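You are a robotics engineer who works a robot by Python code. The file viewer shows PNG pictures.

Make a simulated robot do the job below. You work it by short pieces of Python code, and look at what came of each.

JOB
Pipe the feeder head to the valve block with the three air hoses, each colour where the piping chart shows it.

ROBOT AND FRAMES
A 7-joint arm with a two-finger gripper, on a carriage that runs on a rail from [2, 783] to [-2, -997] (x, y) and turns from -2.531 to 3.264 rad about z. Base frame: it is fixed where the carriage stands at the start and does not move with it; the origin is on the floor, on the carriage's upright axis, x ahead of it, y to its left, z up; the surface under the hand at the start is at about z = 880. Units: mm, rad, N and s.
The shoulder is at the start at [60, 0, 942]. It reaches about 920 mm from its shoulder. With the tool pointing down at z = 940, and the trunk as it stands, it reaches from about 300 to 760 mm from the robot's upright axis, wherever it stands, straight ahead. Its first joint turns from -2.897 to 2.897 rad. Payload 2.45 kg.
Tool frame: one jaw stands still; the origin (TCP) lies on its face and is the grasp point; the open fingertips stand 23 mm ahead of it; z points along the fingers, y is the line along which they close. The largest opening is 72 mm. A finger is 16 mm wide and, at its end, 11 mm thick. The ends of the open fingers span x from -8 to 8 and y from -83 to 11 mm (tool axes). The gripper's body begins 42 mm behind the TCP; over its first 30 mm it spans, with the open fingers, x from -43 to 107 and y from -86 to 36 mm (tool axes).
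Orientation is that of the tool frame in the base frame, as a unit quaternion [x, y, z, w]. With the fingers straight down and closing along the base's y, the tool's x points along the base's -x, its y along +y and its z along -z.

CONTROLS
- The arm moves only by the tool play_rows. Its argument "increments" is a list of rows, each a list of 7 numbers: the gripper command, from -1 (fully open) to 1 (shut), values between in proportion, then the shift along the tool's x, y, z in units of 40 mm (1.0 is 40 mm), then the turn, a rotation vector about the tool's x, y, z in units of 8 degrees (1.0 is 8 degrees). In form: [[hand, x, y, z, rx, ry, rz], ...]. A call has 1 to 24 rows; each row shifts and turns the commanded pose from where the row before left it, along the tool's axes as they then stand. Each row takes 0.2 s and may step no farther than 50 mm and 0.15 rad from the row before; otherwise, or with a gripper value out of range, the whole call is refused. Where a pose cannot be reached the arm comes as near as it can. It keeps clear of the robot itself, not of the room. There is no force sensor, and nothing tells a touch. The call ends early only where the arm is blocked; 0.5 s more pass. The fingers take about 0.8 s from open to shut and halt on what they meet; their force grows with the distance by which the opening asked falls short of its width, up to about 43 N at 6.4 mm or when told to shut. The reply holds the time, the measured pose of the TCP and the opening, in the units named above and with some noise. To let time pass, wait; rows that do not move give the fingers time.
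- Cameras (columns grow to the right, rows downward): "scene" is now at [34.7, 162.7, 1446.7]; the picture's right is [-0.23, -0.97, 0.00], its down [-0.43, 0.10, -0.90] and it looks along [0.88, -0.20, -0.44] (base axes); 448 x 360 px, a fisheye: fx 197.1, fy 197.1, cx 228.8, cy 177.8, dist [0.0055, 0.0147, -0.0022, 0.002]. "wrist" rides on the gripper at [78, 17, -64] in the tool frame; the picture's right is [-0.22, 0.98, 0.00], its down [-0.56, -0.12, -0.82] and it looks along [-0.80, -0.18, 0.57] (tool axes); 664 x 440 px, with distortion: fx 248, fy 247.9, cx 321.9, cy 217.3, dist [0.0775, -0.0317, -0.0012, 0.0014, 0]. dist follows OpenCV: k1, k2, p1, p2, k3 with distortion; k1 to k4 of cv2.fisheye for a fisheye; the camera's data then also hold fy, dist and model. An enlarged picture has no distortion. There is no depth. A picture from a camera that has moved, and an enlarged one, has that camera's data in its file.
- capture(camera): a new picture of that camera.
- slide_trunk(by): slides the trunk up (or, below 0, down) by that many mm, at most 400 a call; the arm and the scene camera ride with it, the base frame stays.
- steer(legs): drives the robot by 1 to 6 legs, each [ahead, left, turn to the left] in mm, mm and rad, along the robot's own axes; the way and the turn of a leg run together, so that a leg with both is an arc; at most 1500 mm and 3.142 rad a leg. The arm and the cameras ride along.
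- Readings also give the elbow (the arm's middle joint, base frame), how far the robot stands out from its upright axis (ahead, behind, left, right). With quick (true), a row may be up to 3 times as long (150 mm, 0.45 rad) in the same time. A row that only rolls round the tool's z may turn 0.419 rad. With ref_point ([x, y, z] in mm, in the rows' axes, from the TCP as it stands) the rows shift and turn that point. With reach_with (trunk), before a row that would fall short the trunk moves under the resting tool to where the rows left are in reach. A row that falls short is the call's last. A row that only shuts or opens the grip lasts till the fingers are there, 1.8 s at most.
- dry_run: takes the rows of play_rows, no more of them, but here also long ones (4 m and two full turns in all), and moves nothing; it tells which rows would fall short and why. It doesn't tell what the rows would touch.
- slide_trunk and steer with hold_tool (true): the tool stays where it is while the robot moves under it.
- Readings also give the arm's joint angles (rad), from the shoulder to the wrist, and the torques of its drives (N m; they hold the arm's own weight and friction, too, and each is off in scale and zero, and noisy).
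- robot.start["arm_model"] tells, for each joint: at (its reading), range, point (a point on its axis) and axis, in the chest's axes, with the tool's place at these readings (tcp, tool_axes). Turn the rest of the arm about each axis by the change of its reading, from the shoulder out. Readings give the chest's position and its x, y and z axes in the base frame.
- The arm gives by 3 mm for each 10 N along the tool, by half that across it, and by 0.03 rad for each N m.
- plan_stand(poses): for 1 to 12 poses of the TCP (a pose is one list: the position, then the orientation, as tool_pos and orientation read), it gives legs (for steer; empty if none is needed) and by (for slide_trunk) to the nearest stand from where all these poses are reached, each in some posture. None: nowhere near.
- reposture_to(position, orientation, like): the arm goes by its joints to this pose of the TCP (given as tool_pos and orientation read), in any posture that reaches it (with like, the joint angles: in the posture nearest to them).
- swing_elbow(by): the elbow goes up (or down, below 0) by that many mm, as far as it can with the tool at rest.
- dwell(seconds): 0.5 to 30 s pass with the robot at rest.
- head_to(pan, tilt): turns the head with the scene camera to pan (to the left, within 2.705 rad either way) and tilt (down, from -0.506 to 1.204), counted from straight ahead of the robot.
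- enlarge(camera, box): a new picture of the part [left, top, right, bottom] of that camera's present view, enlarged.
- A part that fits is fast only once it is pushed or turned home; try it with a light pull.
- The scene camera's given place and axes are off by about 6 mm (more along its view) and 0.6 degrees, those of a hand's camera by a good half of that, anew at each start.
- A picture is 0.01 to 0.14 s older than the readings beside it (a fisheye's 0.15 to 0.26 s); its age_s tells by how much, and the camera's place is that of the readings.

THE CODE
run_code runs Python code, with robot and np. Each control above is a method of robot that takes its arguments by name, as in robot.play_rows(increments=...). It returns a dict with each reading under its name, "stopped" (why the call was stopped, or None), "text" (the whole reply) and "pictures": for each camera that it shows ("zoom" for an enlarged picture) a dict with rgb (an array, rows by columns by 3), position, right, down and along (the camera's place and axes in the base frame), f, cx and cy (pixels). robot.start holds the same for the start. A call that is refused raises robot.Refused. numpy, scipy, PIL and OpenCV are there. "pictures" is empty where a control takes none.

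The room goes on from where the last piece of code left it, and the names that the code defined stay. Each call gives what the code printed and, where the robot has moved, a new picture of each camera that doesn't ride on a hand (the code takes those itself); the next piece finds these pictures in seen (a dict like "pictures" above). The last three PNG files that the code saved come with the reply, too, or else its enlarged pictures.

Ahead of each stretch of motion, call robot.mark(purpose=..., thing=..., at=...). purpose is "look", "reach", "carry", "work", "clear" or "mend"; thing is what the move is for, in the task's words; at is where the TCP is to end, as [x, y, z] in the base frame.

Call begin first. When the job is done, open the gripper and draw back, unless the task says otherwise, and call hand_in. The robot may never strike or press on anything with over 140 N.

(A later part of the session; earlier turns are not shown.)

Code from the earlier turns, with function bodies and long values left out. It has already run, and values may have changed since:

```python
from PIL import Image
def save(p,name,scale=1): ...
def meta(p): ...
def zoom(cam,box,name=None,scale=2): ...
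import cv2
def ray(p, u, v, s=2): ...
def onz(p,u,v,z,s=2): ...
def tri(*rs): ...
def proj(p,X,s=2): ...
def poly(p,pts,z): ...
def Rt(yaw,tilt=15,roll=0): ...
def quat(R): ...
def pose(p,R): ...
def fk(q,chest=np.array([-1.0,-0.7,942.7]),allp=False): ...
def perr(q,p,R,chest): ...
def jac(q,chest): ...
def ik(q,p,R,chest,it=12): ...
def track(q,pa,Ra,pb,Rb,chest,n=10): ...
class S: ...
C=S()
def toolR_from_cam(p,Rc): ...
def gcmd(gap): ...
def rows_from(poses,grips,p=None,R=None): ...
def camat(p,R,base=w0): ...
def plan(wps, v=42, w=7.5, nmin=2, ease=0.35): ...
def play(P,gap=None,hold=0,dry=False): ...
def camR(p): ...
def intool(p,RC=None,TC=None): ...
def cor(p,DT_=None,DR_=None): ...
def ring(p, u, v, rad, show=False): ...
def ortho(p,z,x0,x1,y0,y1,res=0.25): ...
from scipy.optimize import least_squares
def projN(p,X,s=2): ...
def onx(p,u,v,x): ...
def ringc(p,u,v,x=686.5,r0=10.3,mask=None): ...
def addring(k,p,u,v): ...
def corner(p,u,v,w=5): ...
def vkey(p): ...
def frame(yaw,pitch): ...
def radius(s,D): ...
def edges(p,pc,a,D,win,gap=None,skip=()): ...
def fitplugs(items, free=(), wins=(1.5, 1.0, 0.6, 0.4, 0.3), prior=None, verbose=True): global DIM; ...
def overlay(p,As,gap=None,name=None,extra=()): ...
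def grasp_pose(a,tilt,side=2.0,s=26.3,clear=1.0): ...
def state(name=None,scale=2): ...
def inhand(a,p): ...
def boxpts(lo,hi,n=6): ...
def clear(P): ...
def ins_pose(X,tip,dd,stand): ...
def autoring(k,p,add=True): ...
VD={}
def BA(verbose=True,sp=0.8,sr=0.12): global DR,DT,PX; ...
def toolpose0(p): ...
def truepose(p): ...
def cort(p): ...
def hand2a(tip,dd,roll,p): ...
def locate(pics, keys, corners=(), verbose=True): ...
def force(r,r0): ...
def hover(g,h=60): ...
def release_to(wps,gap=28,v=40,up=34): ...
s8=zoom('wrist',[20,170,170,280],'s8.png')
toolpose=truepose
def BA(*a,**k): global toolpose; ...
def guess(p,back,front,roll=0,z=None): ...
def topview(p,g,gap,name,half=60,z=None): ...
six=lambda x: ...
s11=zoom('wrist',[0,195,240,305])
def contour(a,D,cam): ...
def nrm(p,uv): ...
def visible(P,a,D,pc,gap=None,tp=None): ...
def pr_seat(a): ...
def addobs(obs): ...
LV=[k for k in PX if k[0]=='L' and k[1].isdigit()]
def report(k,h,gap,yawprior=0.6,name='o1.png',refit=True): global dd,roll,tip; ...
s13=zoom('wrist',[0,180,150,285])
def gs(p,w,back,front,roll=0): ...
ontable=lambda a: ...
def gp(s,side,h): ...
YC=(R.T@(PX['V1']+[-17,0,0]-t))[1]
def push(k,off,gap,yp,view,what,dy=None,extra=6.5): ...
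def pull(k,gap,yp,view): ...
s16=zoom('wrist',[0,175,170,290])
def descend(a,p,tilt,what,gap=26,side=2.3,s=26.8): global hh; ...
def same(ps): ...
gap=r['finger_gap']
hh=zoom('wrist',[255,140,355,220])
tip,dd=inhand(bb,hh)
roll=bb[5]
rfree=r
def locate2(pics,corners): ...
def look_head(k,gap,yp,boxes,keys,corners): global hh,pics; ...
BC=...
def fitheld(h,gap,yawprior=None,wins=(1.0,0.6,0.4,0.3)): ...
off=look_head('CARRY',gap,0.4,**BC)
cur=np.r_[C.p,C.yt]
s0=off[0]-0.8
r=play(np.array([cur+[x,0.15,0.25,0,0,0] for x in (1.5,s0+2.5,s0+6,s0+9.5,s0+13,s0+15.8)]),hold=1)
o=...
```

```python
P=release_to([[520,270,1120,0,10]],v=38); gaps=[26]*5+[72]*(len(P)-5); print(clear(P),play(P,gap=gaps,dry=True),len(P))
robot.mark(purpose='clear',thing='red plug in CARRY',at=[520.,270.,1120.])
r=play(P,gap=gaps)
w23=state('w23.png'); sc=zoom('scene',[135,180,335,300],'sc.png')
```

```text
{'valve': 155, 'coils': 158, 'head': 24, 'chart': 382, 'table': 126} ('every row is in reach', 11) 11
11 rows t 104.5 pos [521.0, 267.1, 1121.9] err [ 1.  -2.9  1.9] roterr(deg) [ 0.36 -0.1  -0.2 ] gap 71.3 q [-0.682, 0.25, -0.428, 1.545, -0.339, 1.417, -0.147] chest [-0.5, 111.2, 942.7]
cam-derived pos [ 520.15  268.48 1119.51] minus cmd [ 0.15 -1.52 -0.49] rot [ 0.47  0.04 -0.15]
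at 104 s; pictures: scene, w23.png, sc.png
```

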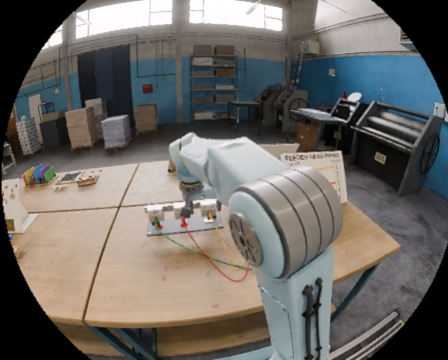

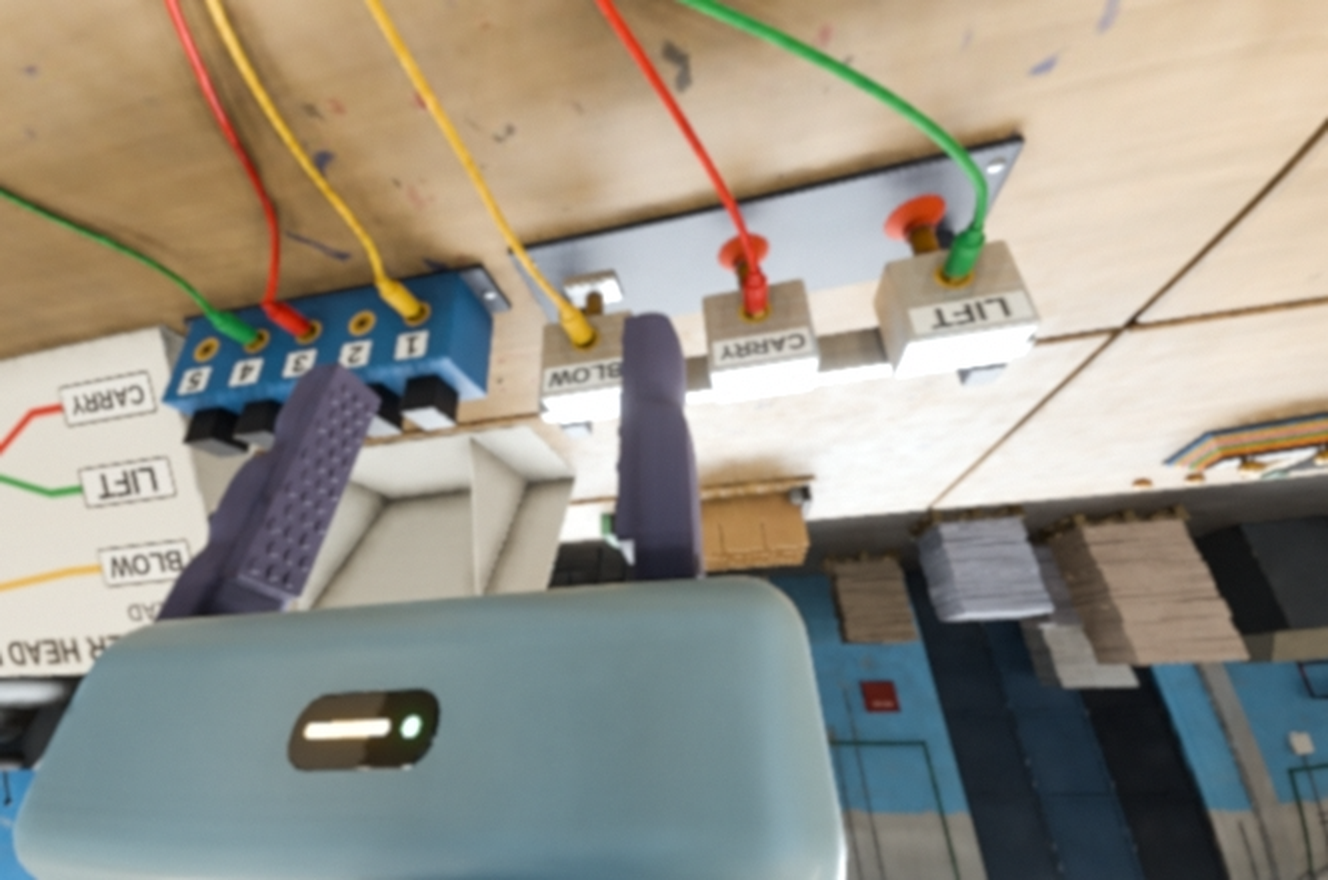

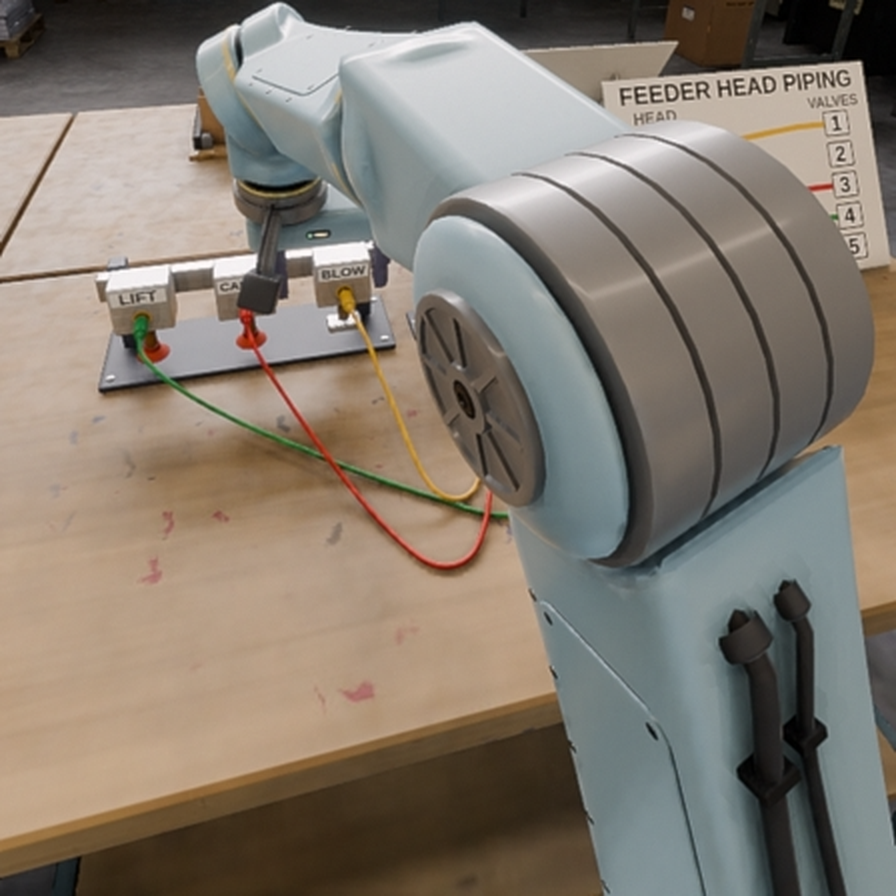

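```python
va=zoom('wrist',[85,125,230,205]); ha=zoom('wrist',[260,125,420,205]); hb=zoom('wrist',[420,100,530,180]); same([va,ha,hb])
locate([va,ha,hb],['V2','V5'],LV+['HCa','HCb','HCc','HCd','HLa','HLb','HLc','HLd','HBa','HBd'],verbose=False)
out={}
for k,p in dict(V1=va,V3=va,V4=va,BLOW=ha,CARRY=ha,LIFT=hb).items():
    pr=lambda a,k=k:np.r_[[(a[1]-4.5*np.sin(np.radians(a[3]))-PX[k][1])/0.15]*6,[(a[2]-4.5*np.sin(np.radians(a[4]))-PX[k][2])/0.15]*6]
    a=fitplugs([[np.r_[PX[k]+[9,0,0],0,0,0],[p],None]],wins=(1.5,1,0.6,0.4),prior=pr,verbose=False)[0]; out[k]=a
    print(k,'depth',round(a[0]-PX[k][0],2),'yaw,pitch',a[3:5])
overlay(va,[out[k] for k in('V1','V3','V4')],None,'o1.png'); overlay(ha,[out['BLOW'],out['CARRY']],None,'o2.png'); overlay(hb,[out['LIFT']],None,'o3.png');
```

```text
located with ['V2', 'V5', 'L3a', 'L3b', 'L3d', 'L4b', 'L4a', 'L2a', 'L2b', 'L1a', 'L5a', 'L5b', 'L5d', 'L1b', 'L1c', 'L1d', 'L2c', 'L2d', 'HCa', 'HCb', 'HCc', 'HCd', 'HBa', 'HBd', 'HLa', 'HLb', 'HLc', 'HLd'] corr [-0.17 -1.46  0.44] +- [0.24 0.14 0.26] max res 1.6
V1 depth 7.89 yaw,pitch [ 1.67 -1.06]
V3 depth 8.62 yaw,pitch [-0.75 -1.  ]
V4 depth 8.73 yaw,pitch [-0.4  -0.81]
BLOW depth 8.88 yaw,pitch [2.78 0.38]
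CARRY depth 8.99 yaw,pitch [-0.54 -0.57]
LIFT depth 8.94 yaw,pitch [ 1.61 -0.13]
at 104 s; pictures: o1.png, o2.png, o3.png
```

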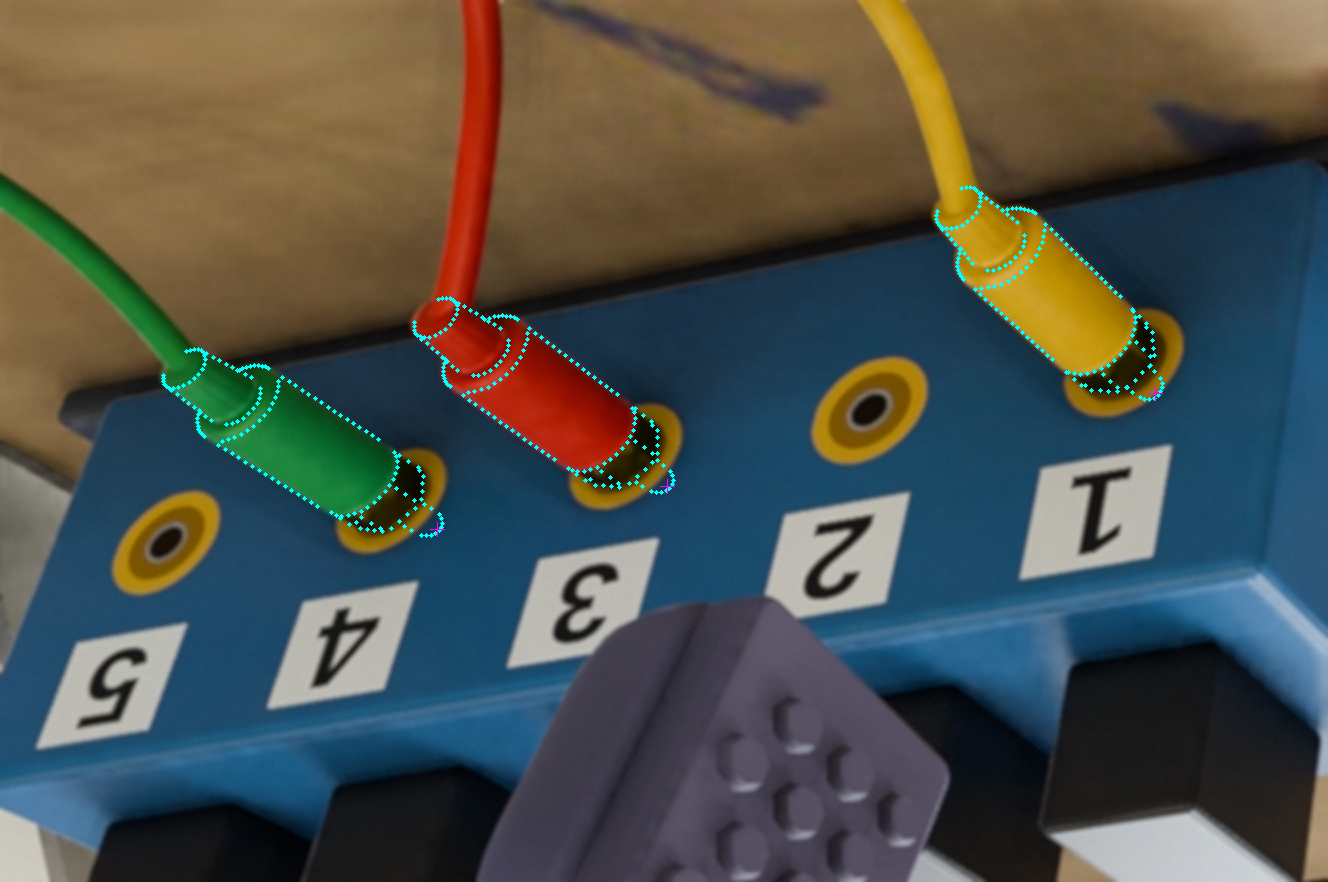

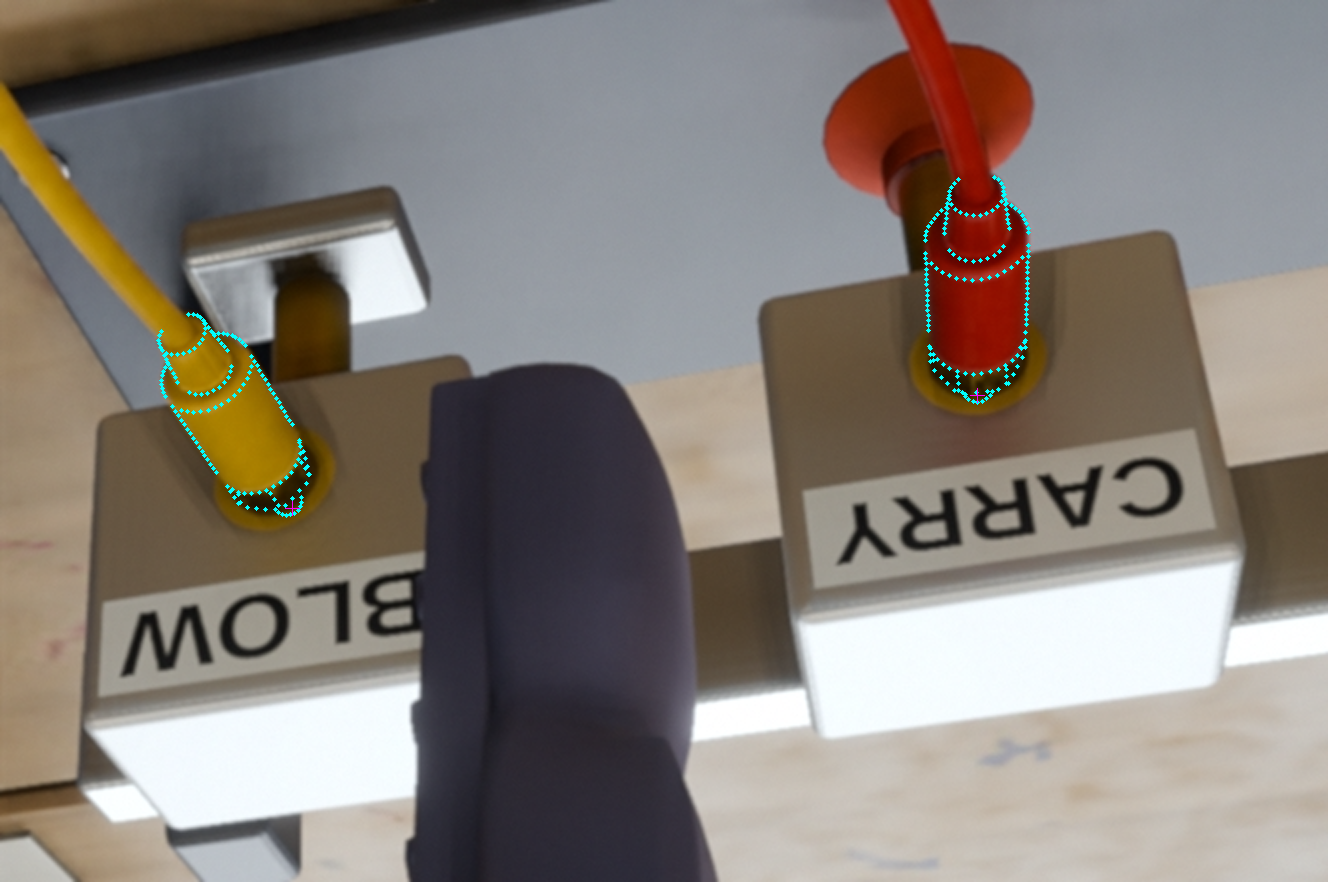

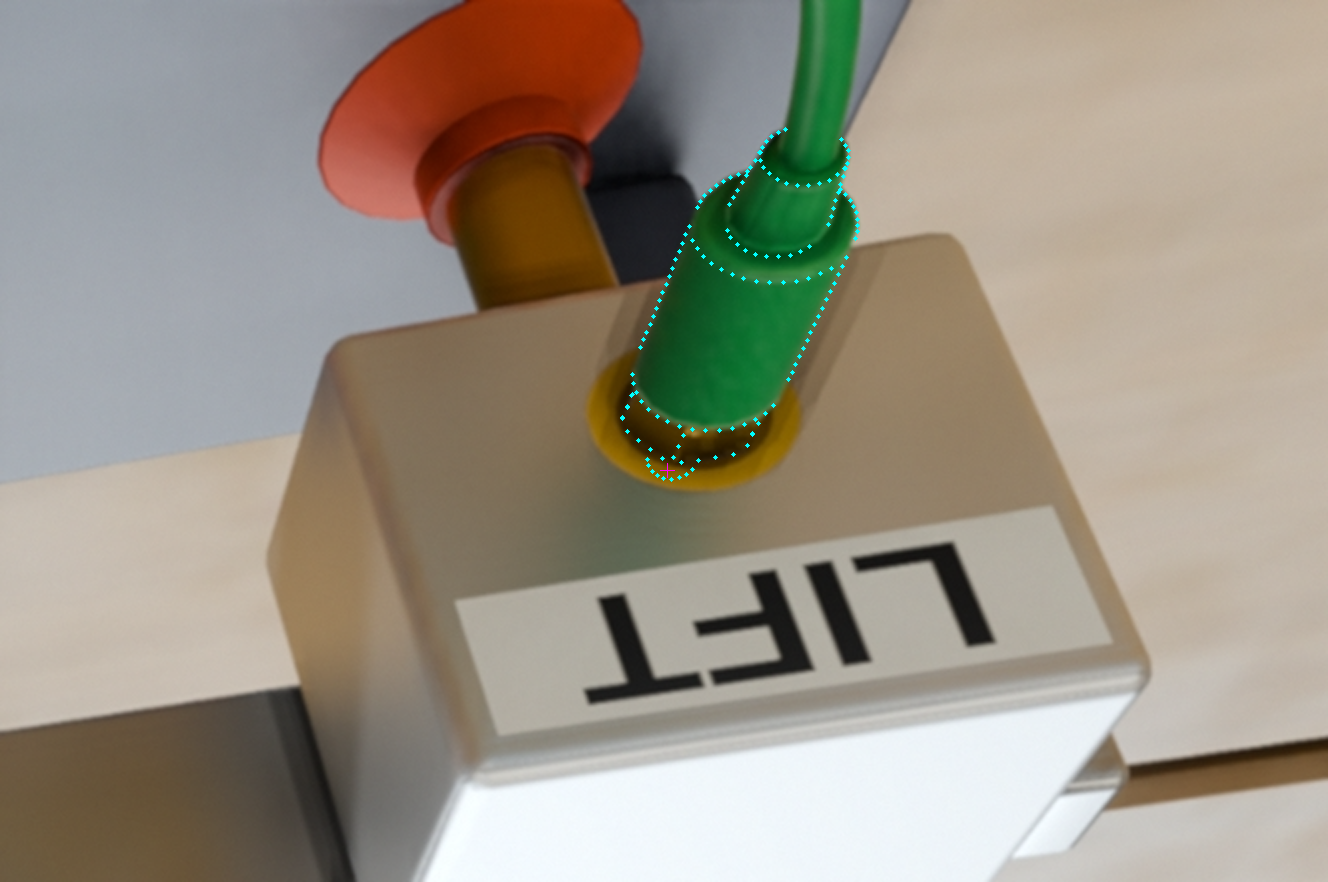

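```python
def depth(k,p,name=None,ref=None):
    X=PX[k]
    pr=lambda a:np.r_[[(a[1]-4.5*np.sin(np.radians(a[3]))-X[1])/0.15]*6,[(a[2]-4.5*np.sin(np.radians(a[4]))-X[2])/0.15]*6]
    a=fitplugs([[np.r_[X+[8.6,0,0],0,0,-20],[p],None]],wins=(1.5,1,0.6,0.4),prior=pr,verbose=False)[0]
    if name: overlay(p,[a],None,name)
    return round(a[0]-X[0],2),a[3:5],a[1:3]-X[1:]
def ringfix(k,p):
    # shift the view's pose so that the visible part of the socket's own ring fits
    q,rad,e,n=ringc(p,*projN(cor(p),PX[k]),x=PX[k][0],r0=10.0); return (onx(cor(p),*q,PX[k][0])-PX[k])[1:],round(rad,2),n
for nm,p in (('t22',s8),('t32',s11),('t42',s13)): print(nm,depth('V1',p,'o_%s.png'%nm if nm=='t42' else None),ringfix('V1',p))
v1=zoom('wrist',[175,130,225,172]); v3=zoom('wrist',[100,142,170,182]); same([va,v1,v3])
print('now V1',depth('V1',v1,'o1.png'),ringfix('V1',v1)); print('now V3',depth('V3',v3),ringfix('V3',v3)); print('now V4',depth('V4',v3),ringfix('V4',v3))
save(v1,'v1.png',2)
```

```text
t22 (np.float64(8.78), array([1.47, 0.42]), array([0.11, 0.06])) (array([-0.04,  0.02]), np.float64(10.05), np.int64(67))
t32 (np.float64(7.84), array([ 2.84, -0.65]), array([0.22, 0.02])) (array([-0.02,  0.  ]), np.float64(10.07), np.int64(70))
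t42 (np.float64(8.44), array([2.39, 0.64]), array([0.18, 0.12])) (array([ 0.04, -0.05]), np.float64(10.07), np.int64(64))
now V1 (np.float64(7.97), array([ 2.12, -0.57]), array([ 0.24, -0.05])) (array([ 0.04, -0.09]), np.float64(10.06), np.int64(70))
now V3 (np.float64(9.14), array([1.42, 1.03]), array([0.11, 0.11])) (array([-0.09, -0.04]), np.float64(10.05), np.int64(66))
now V4 (np.float64(9.0), array([1.07, 0.38]), array([0.11, 0.03])) (array([-0.02, -0.02]), np.float64(10.05), np.int64(65))
at 104 s; pictures: o_t42.png, o1.png, v1.png
```

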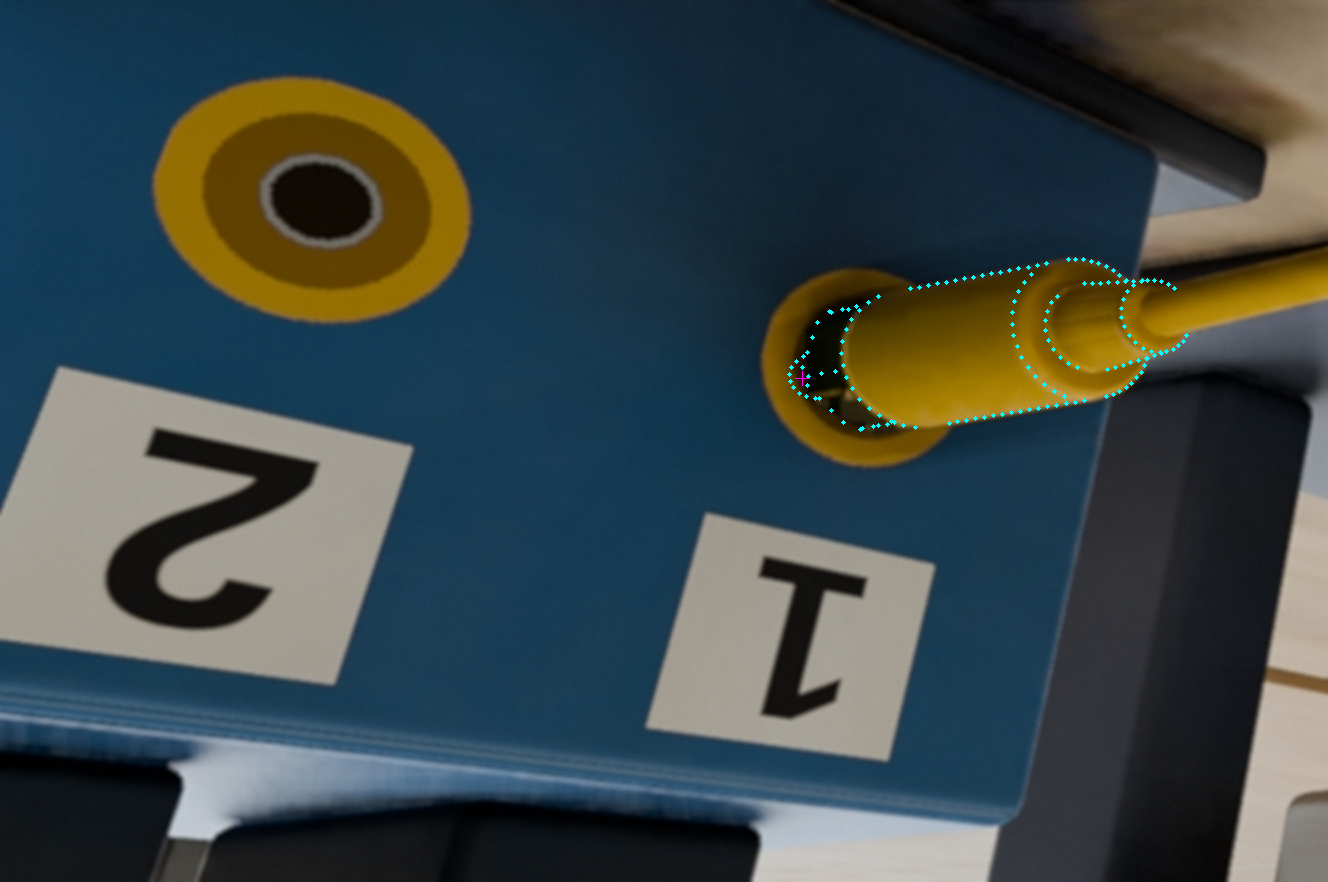

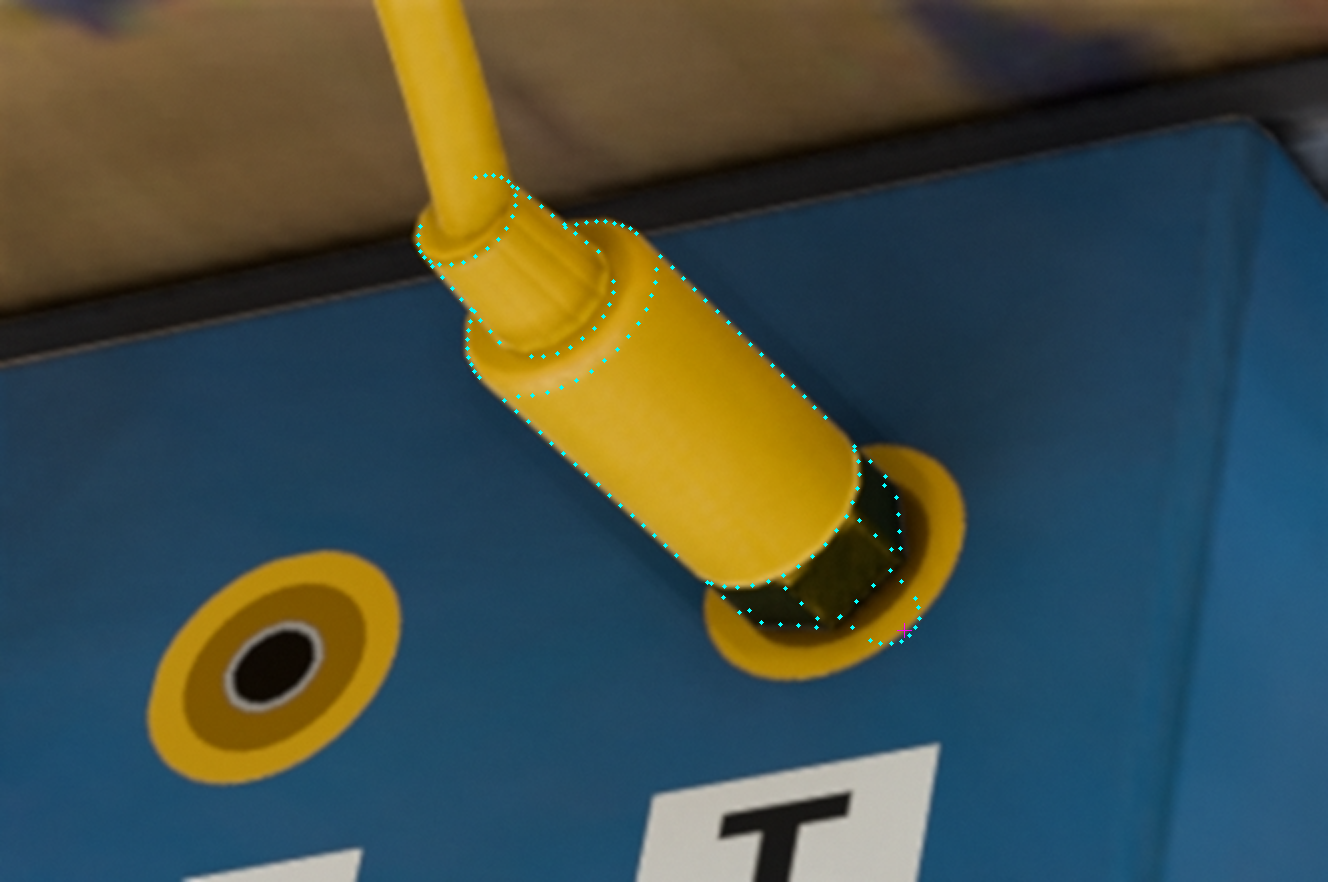

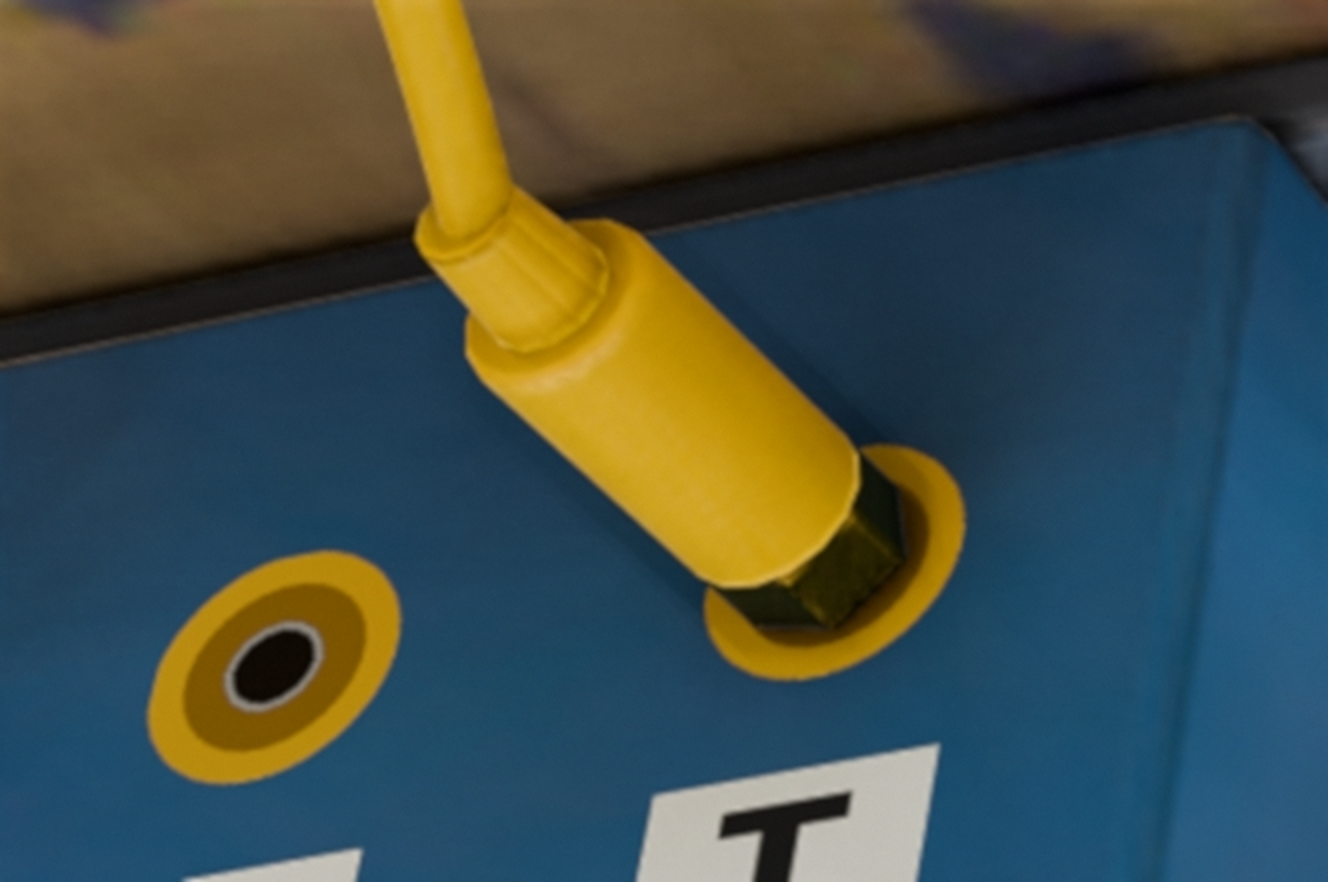

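```python
def ringlock(k,p):
    # move this picture's camera so that the socket's own ring is matched on the face
    p=dict(p); o,_,n=ringfix(k,p); t,R=truepose(p); d=VD.get(vkey(p),np.zeros(6)).copy(); p['position']=p['position']+np.random.rand(3)*0+[0,-o[0],-o[1]]; VD[vkey(p)]=d; return p
s16b=ringlock('V1',s16); print(ringfix('V1',s16b))
w20z=None
for nm,ps in (('t42+now',[s13,v1]),('t56+now',[s16b,v1]),('t32+t42',[s11,s13]),('t56 alone',[s16b]),('t22 alone',[s8])):
    a=fitplugs([[np.r_[PX['V1']+[8.3,0,0],2,0,-20],ps,None]],wins=(1.0,0.7,0.5,0.4),verbose=False)[0]; print(nm,a[:3]-PX['V1'],a[3:])
sv=zoom('scene',[140,200,230,240],'sv.png')
overlay(s16b,[np.r_[PX['V1']+[8.3,0.1,0],2,0,-20]],None,'o1.png'); save(v3,'v3.png',2)
```

```text
(array([-0.,  0.]), np.float64(10.06), np.int64(58))
t42+now [8.14 0.33 0.24] [  2.94   0.68 -27.68]
t56+now [8.28 0.13 0.11] [  2.51   0.32 -29.87]
t32+t42 [7.83 0.1  0.31] [  3.18   0.39 -20.02]
t56 alone [ 7.05 -0.74  0.68] [  2.48   0.5  -40.29]
t22 alone [ 8.02 -1.5   0.51] [  2.1    0.33 -36.23]
at 104 s; pictures: sv.png, o1.png, v3.png
```

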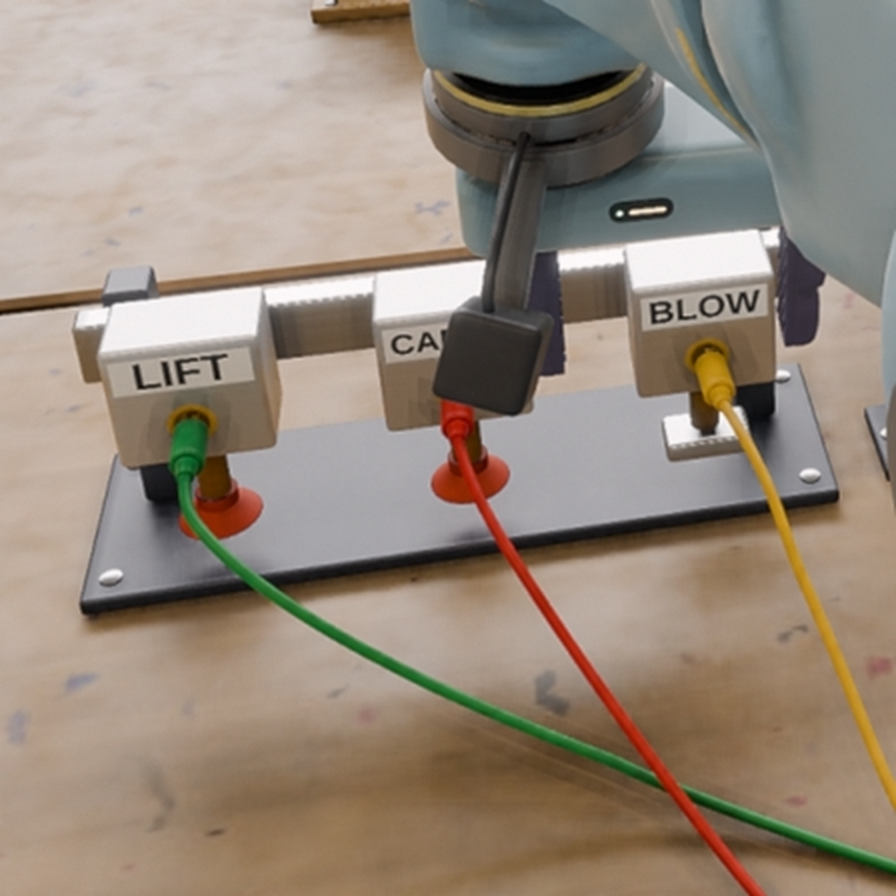

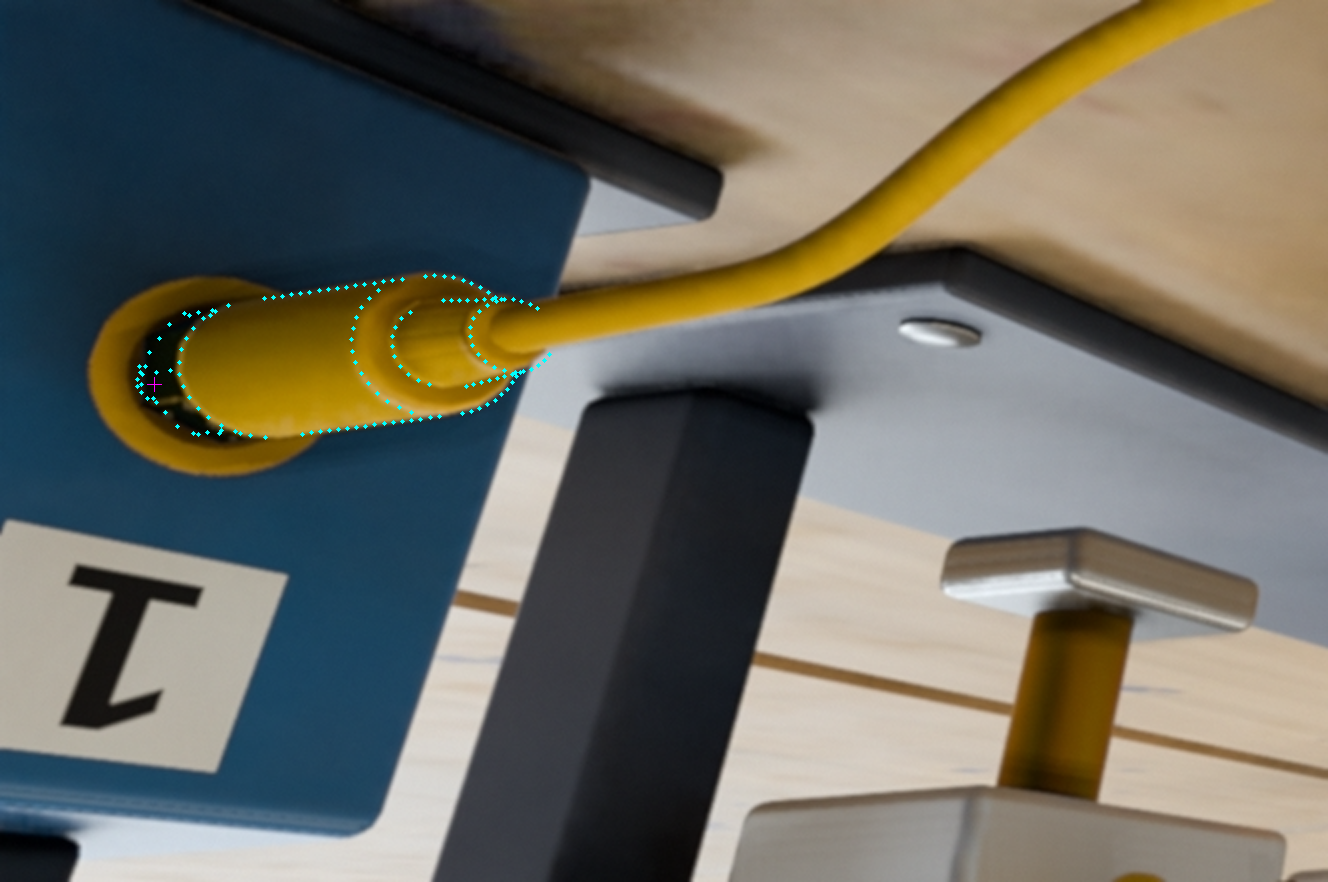

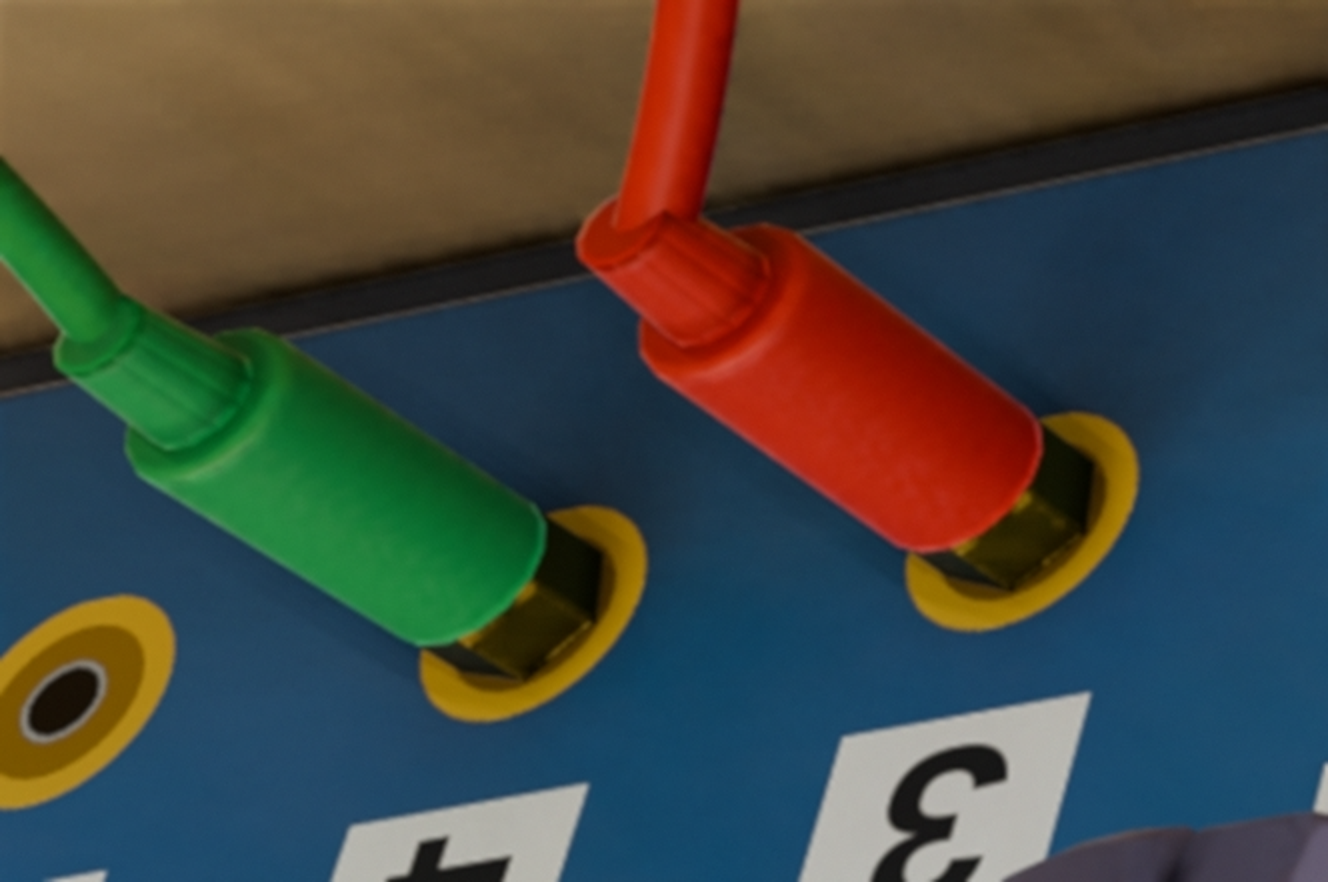

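```python
VD[vkey(pics[0])]=np.array([-1.0,-0.5,0.6,0,0,0]); locate2(pics,BC['corners'])
hbz=zoom('wrist',[268,140,318,188]); hcz=zoom('wrist',[355,125,400,170]); hlz=zoom('wrist',[455,105,505,150]); same([va,hbz,hcz,hlz])
for k,ps in (('BLOW',[pics[0],hbz]),('LIFT',[pics[1],hlz]),('CARRY',[hcz])):
    ps=[ringlock(k,p) for p in ps]
    print(k,[depth(k,p) for p in ps],[ringfix(k,p)[1:] for p in ps])
    if len(ps)>1:
        a=fitplugs([[np.r_[PX[k]+[8.8,0,0],1,0,-20],ps,None]],wins=(1.0,0.7,0.5,0.4),verbose=False)[0]; print('  joint',a[:3]-PX[k],a[3:])
save(pics[0],'pa.png',2); save(pics[1],'pb.png',2)
Image.fromarray(np.hstack([cv2.resize(p['rgb'],None,fx=1.2,fy=1.2)[:,100:700] for p in (hbz,hcz,hlz)])).save('hz.png')
```

```text
located with ['HBa', 'HLb', 'HCb'] corr [0.71 0.04 0.9 ] +- [0.06 0.08 0.08] max res 3.4
BLOW [(np.float64(7.75), array([-0.41, -1.09]), array([-0.06, -0.06])), (np.float64(8.35), array([ 2.73, -0.38]), array([ 0.23, -0.02]))] [(np.float64(9.83), np.int64(63)), (np.float64(9.94), np.int64(71))]
  joint [ 8.68  0.1  -0.14] [  2.76  -0.03 -17.63]
LIFT [(np.float64(8.22), array([ 3.11, -0.95]), array([ 0.25, -0.09])), (np.float64(10.2), array([-0.11,  2.54]), array([0.08, 0.22]))] [(np.float64(9.74), np.int64(55)), (np.float64(9.96), np.int64(62))]
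  joint [ 9.21  0.52 -0.46] [  1.87  -0.51 -15.43]
CARRY [(np.float64(8.86), array([-0.4 , -0.53]), array([ 0.02, -0.05]))] [(np.float64(9.96), np.int64(63))]
at 104 s; pictures: pa.png, pb.png, hz.png
```

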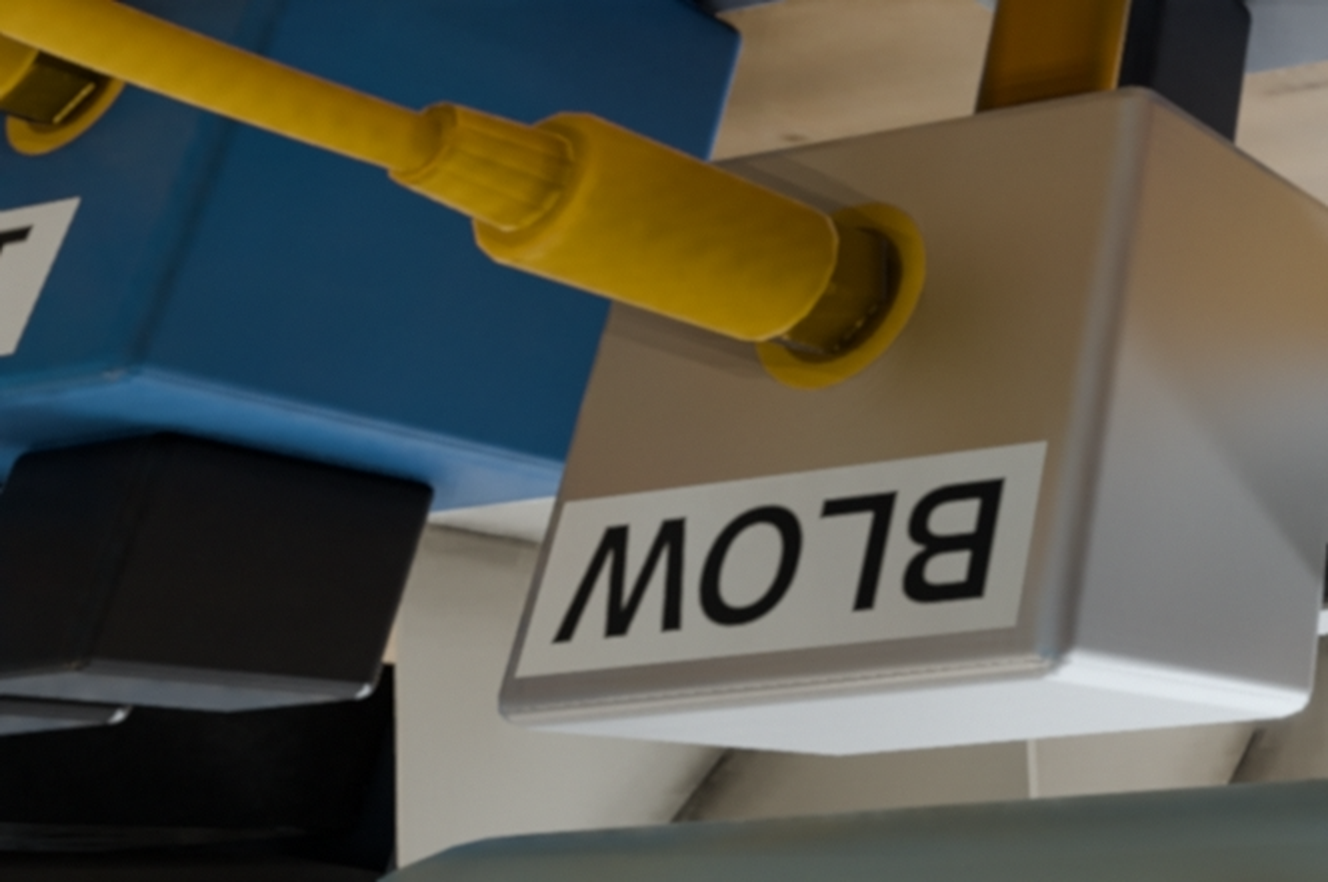

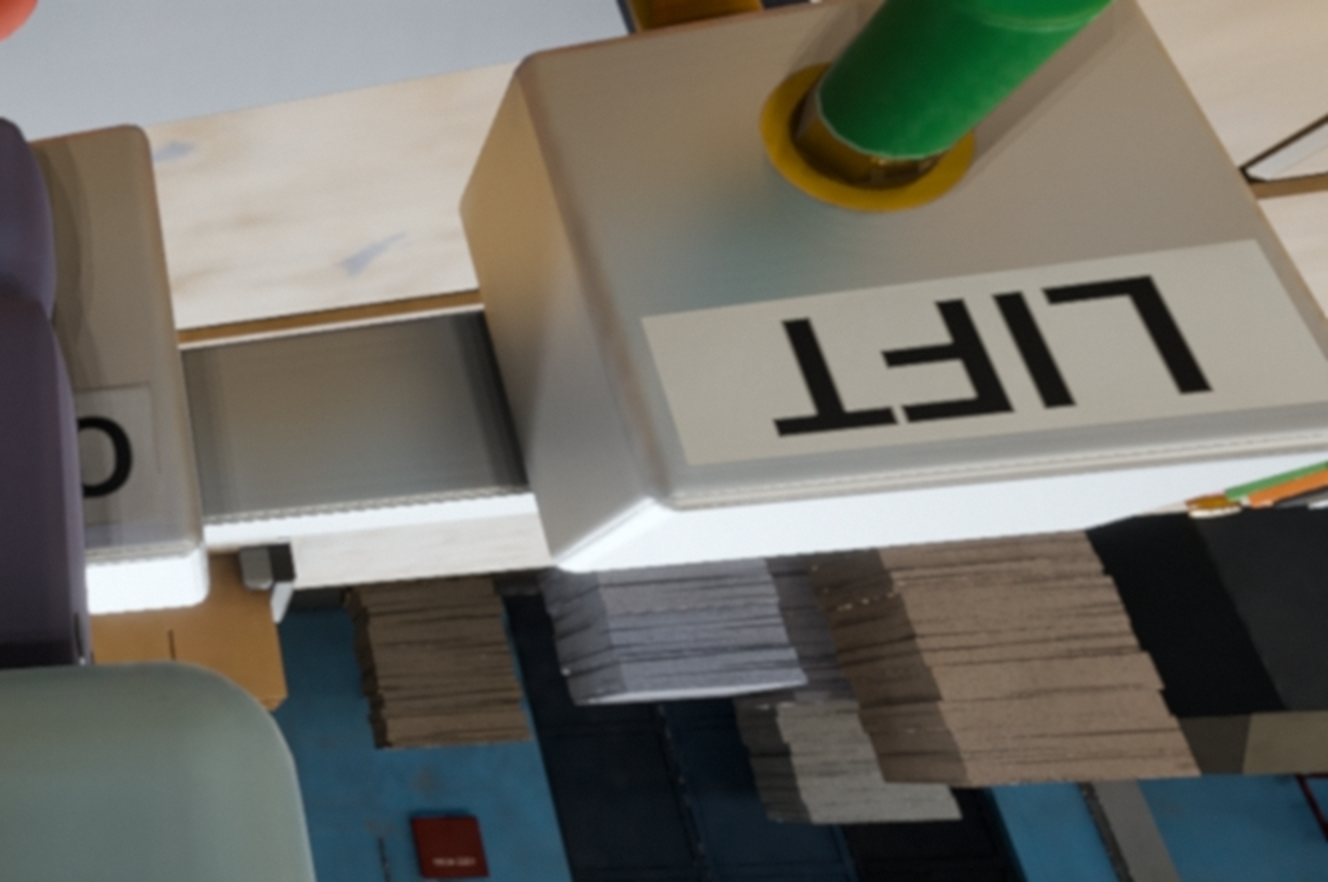

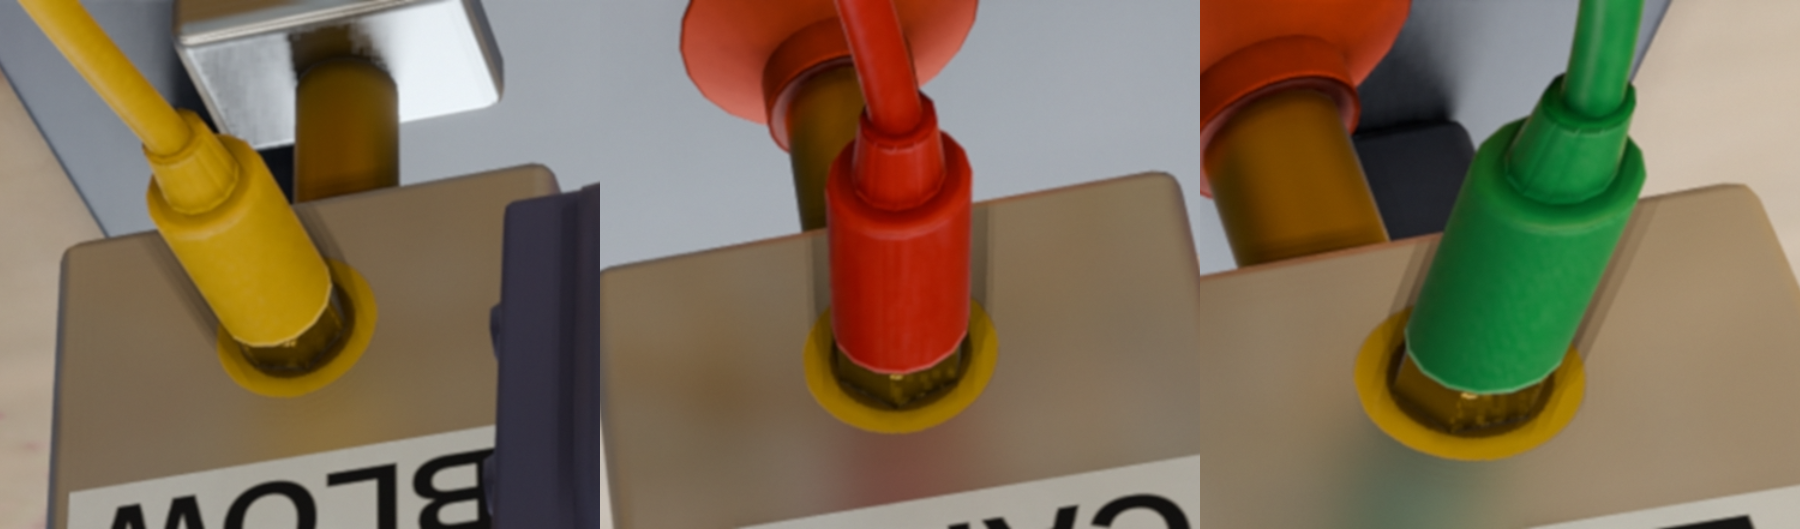

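```python
TIPV=PX['V1']+[8.2,0.15,0]
g=six(np.r_[TIPV-Rt(0,15.5)@np.array([-26.5,-9.6,25.0]),0,15.5]); g[:3]+=[-0.3,1.7,1.0]; print(g)
H=hover(g,36)
P=plan([[600,120,1035,0,14],H],v=36); print(clear(P),clear([g]),play(P,gap=24,dry=True))
robot.mark(purpose='mend',thing='yellow plug in valve 1',at=[float(x) for x in g[:3]])
r=play(P,gap=24)
w24=state('w24.png'); s24=zoom('wrist',[60,90,300,250]); p24=zoom('wrist',[265,85,365,165]); same([w24,s24,p24])
locate([s24],['V2','V5'],[k for k in LV if k[1] in '2345'],verbose=False)
print('true-cmd',truepose(w24)[0]-C.p,'V1 plug',depth('V1',p24,'o1.png'))
```

```text
[661.14  84.05 942.98   0.    15.5    0.  ]
{'valve': 63, 'coils': 38, 'head': 27, 'chart': 173, 'table': 109} {'valve': 27, 'coils': 11, 'head': 17, 'chart': 173, 'table': 74} ('every row is in reach', 11)
11 rows t 107.1 pos [653.7, 82.6, 976.6] err [ 2.18 -1.45 -1.07] roterr(deg) [ 0.33 -0.01  0.16] gap 23.8 q [-0.22, 0.571, -0.422, 1.52, 0.084, 0.99, -0.574] chest [-0.4, 111.2, 942.3]
cam-derived pos [653.33  82.94 975.89] minus cmd [ 1.81 -1.11 -1.78] rot [ 0.34  0.05 -0.  ]
located with ['V2', 'L3a', 'L3b', 'L3c', 'L3d', 'L4b', 'L4a', 'L2a', 'L5b', 'L2d'] corr [-0.5  -0.57 -0.4 ] +- [0.22 0.09 0.16] max res 0.8
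true-cmd [ 1.31 -1.68 -2.18] V1 plug (np.float64(8.16), array([2.89, 0.76]), array([0.3 , 0.36]))
at 107 s; pictures: scene, w24.png, o1.png
```

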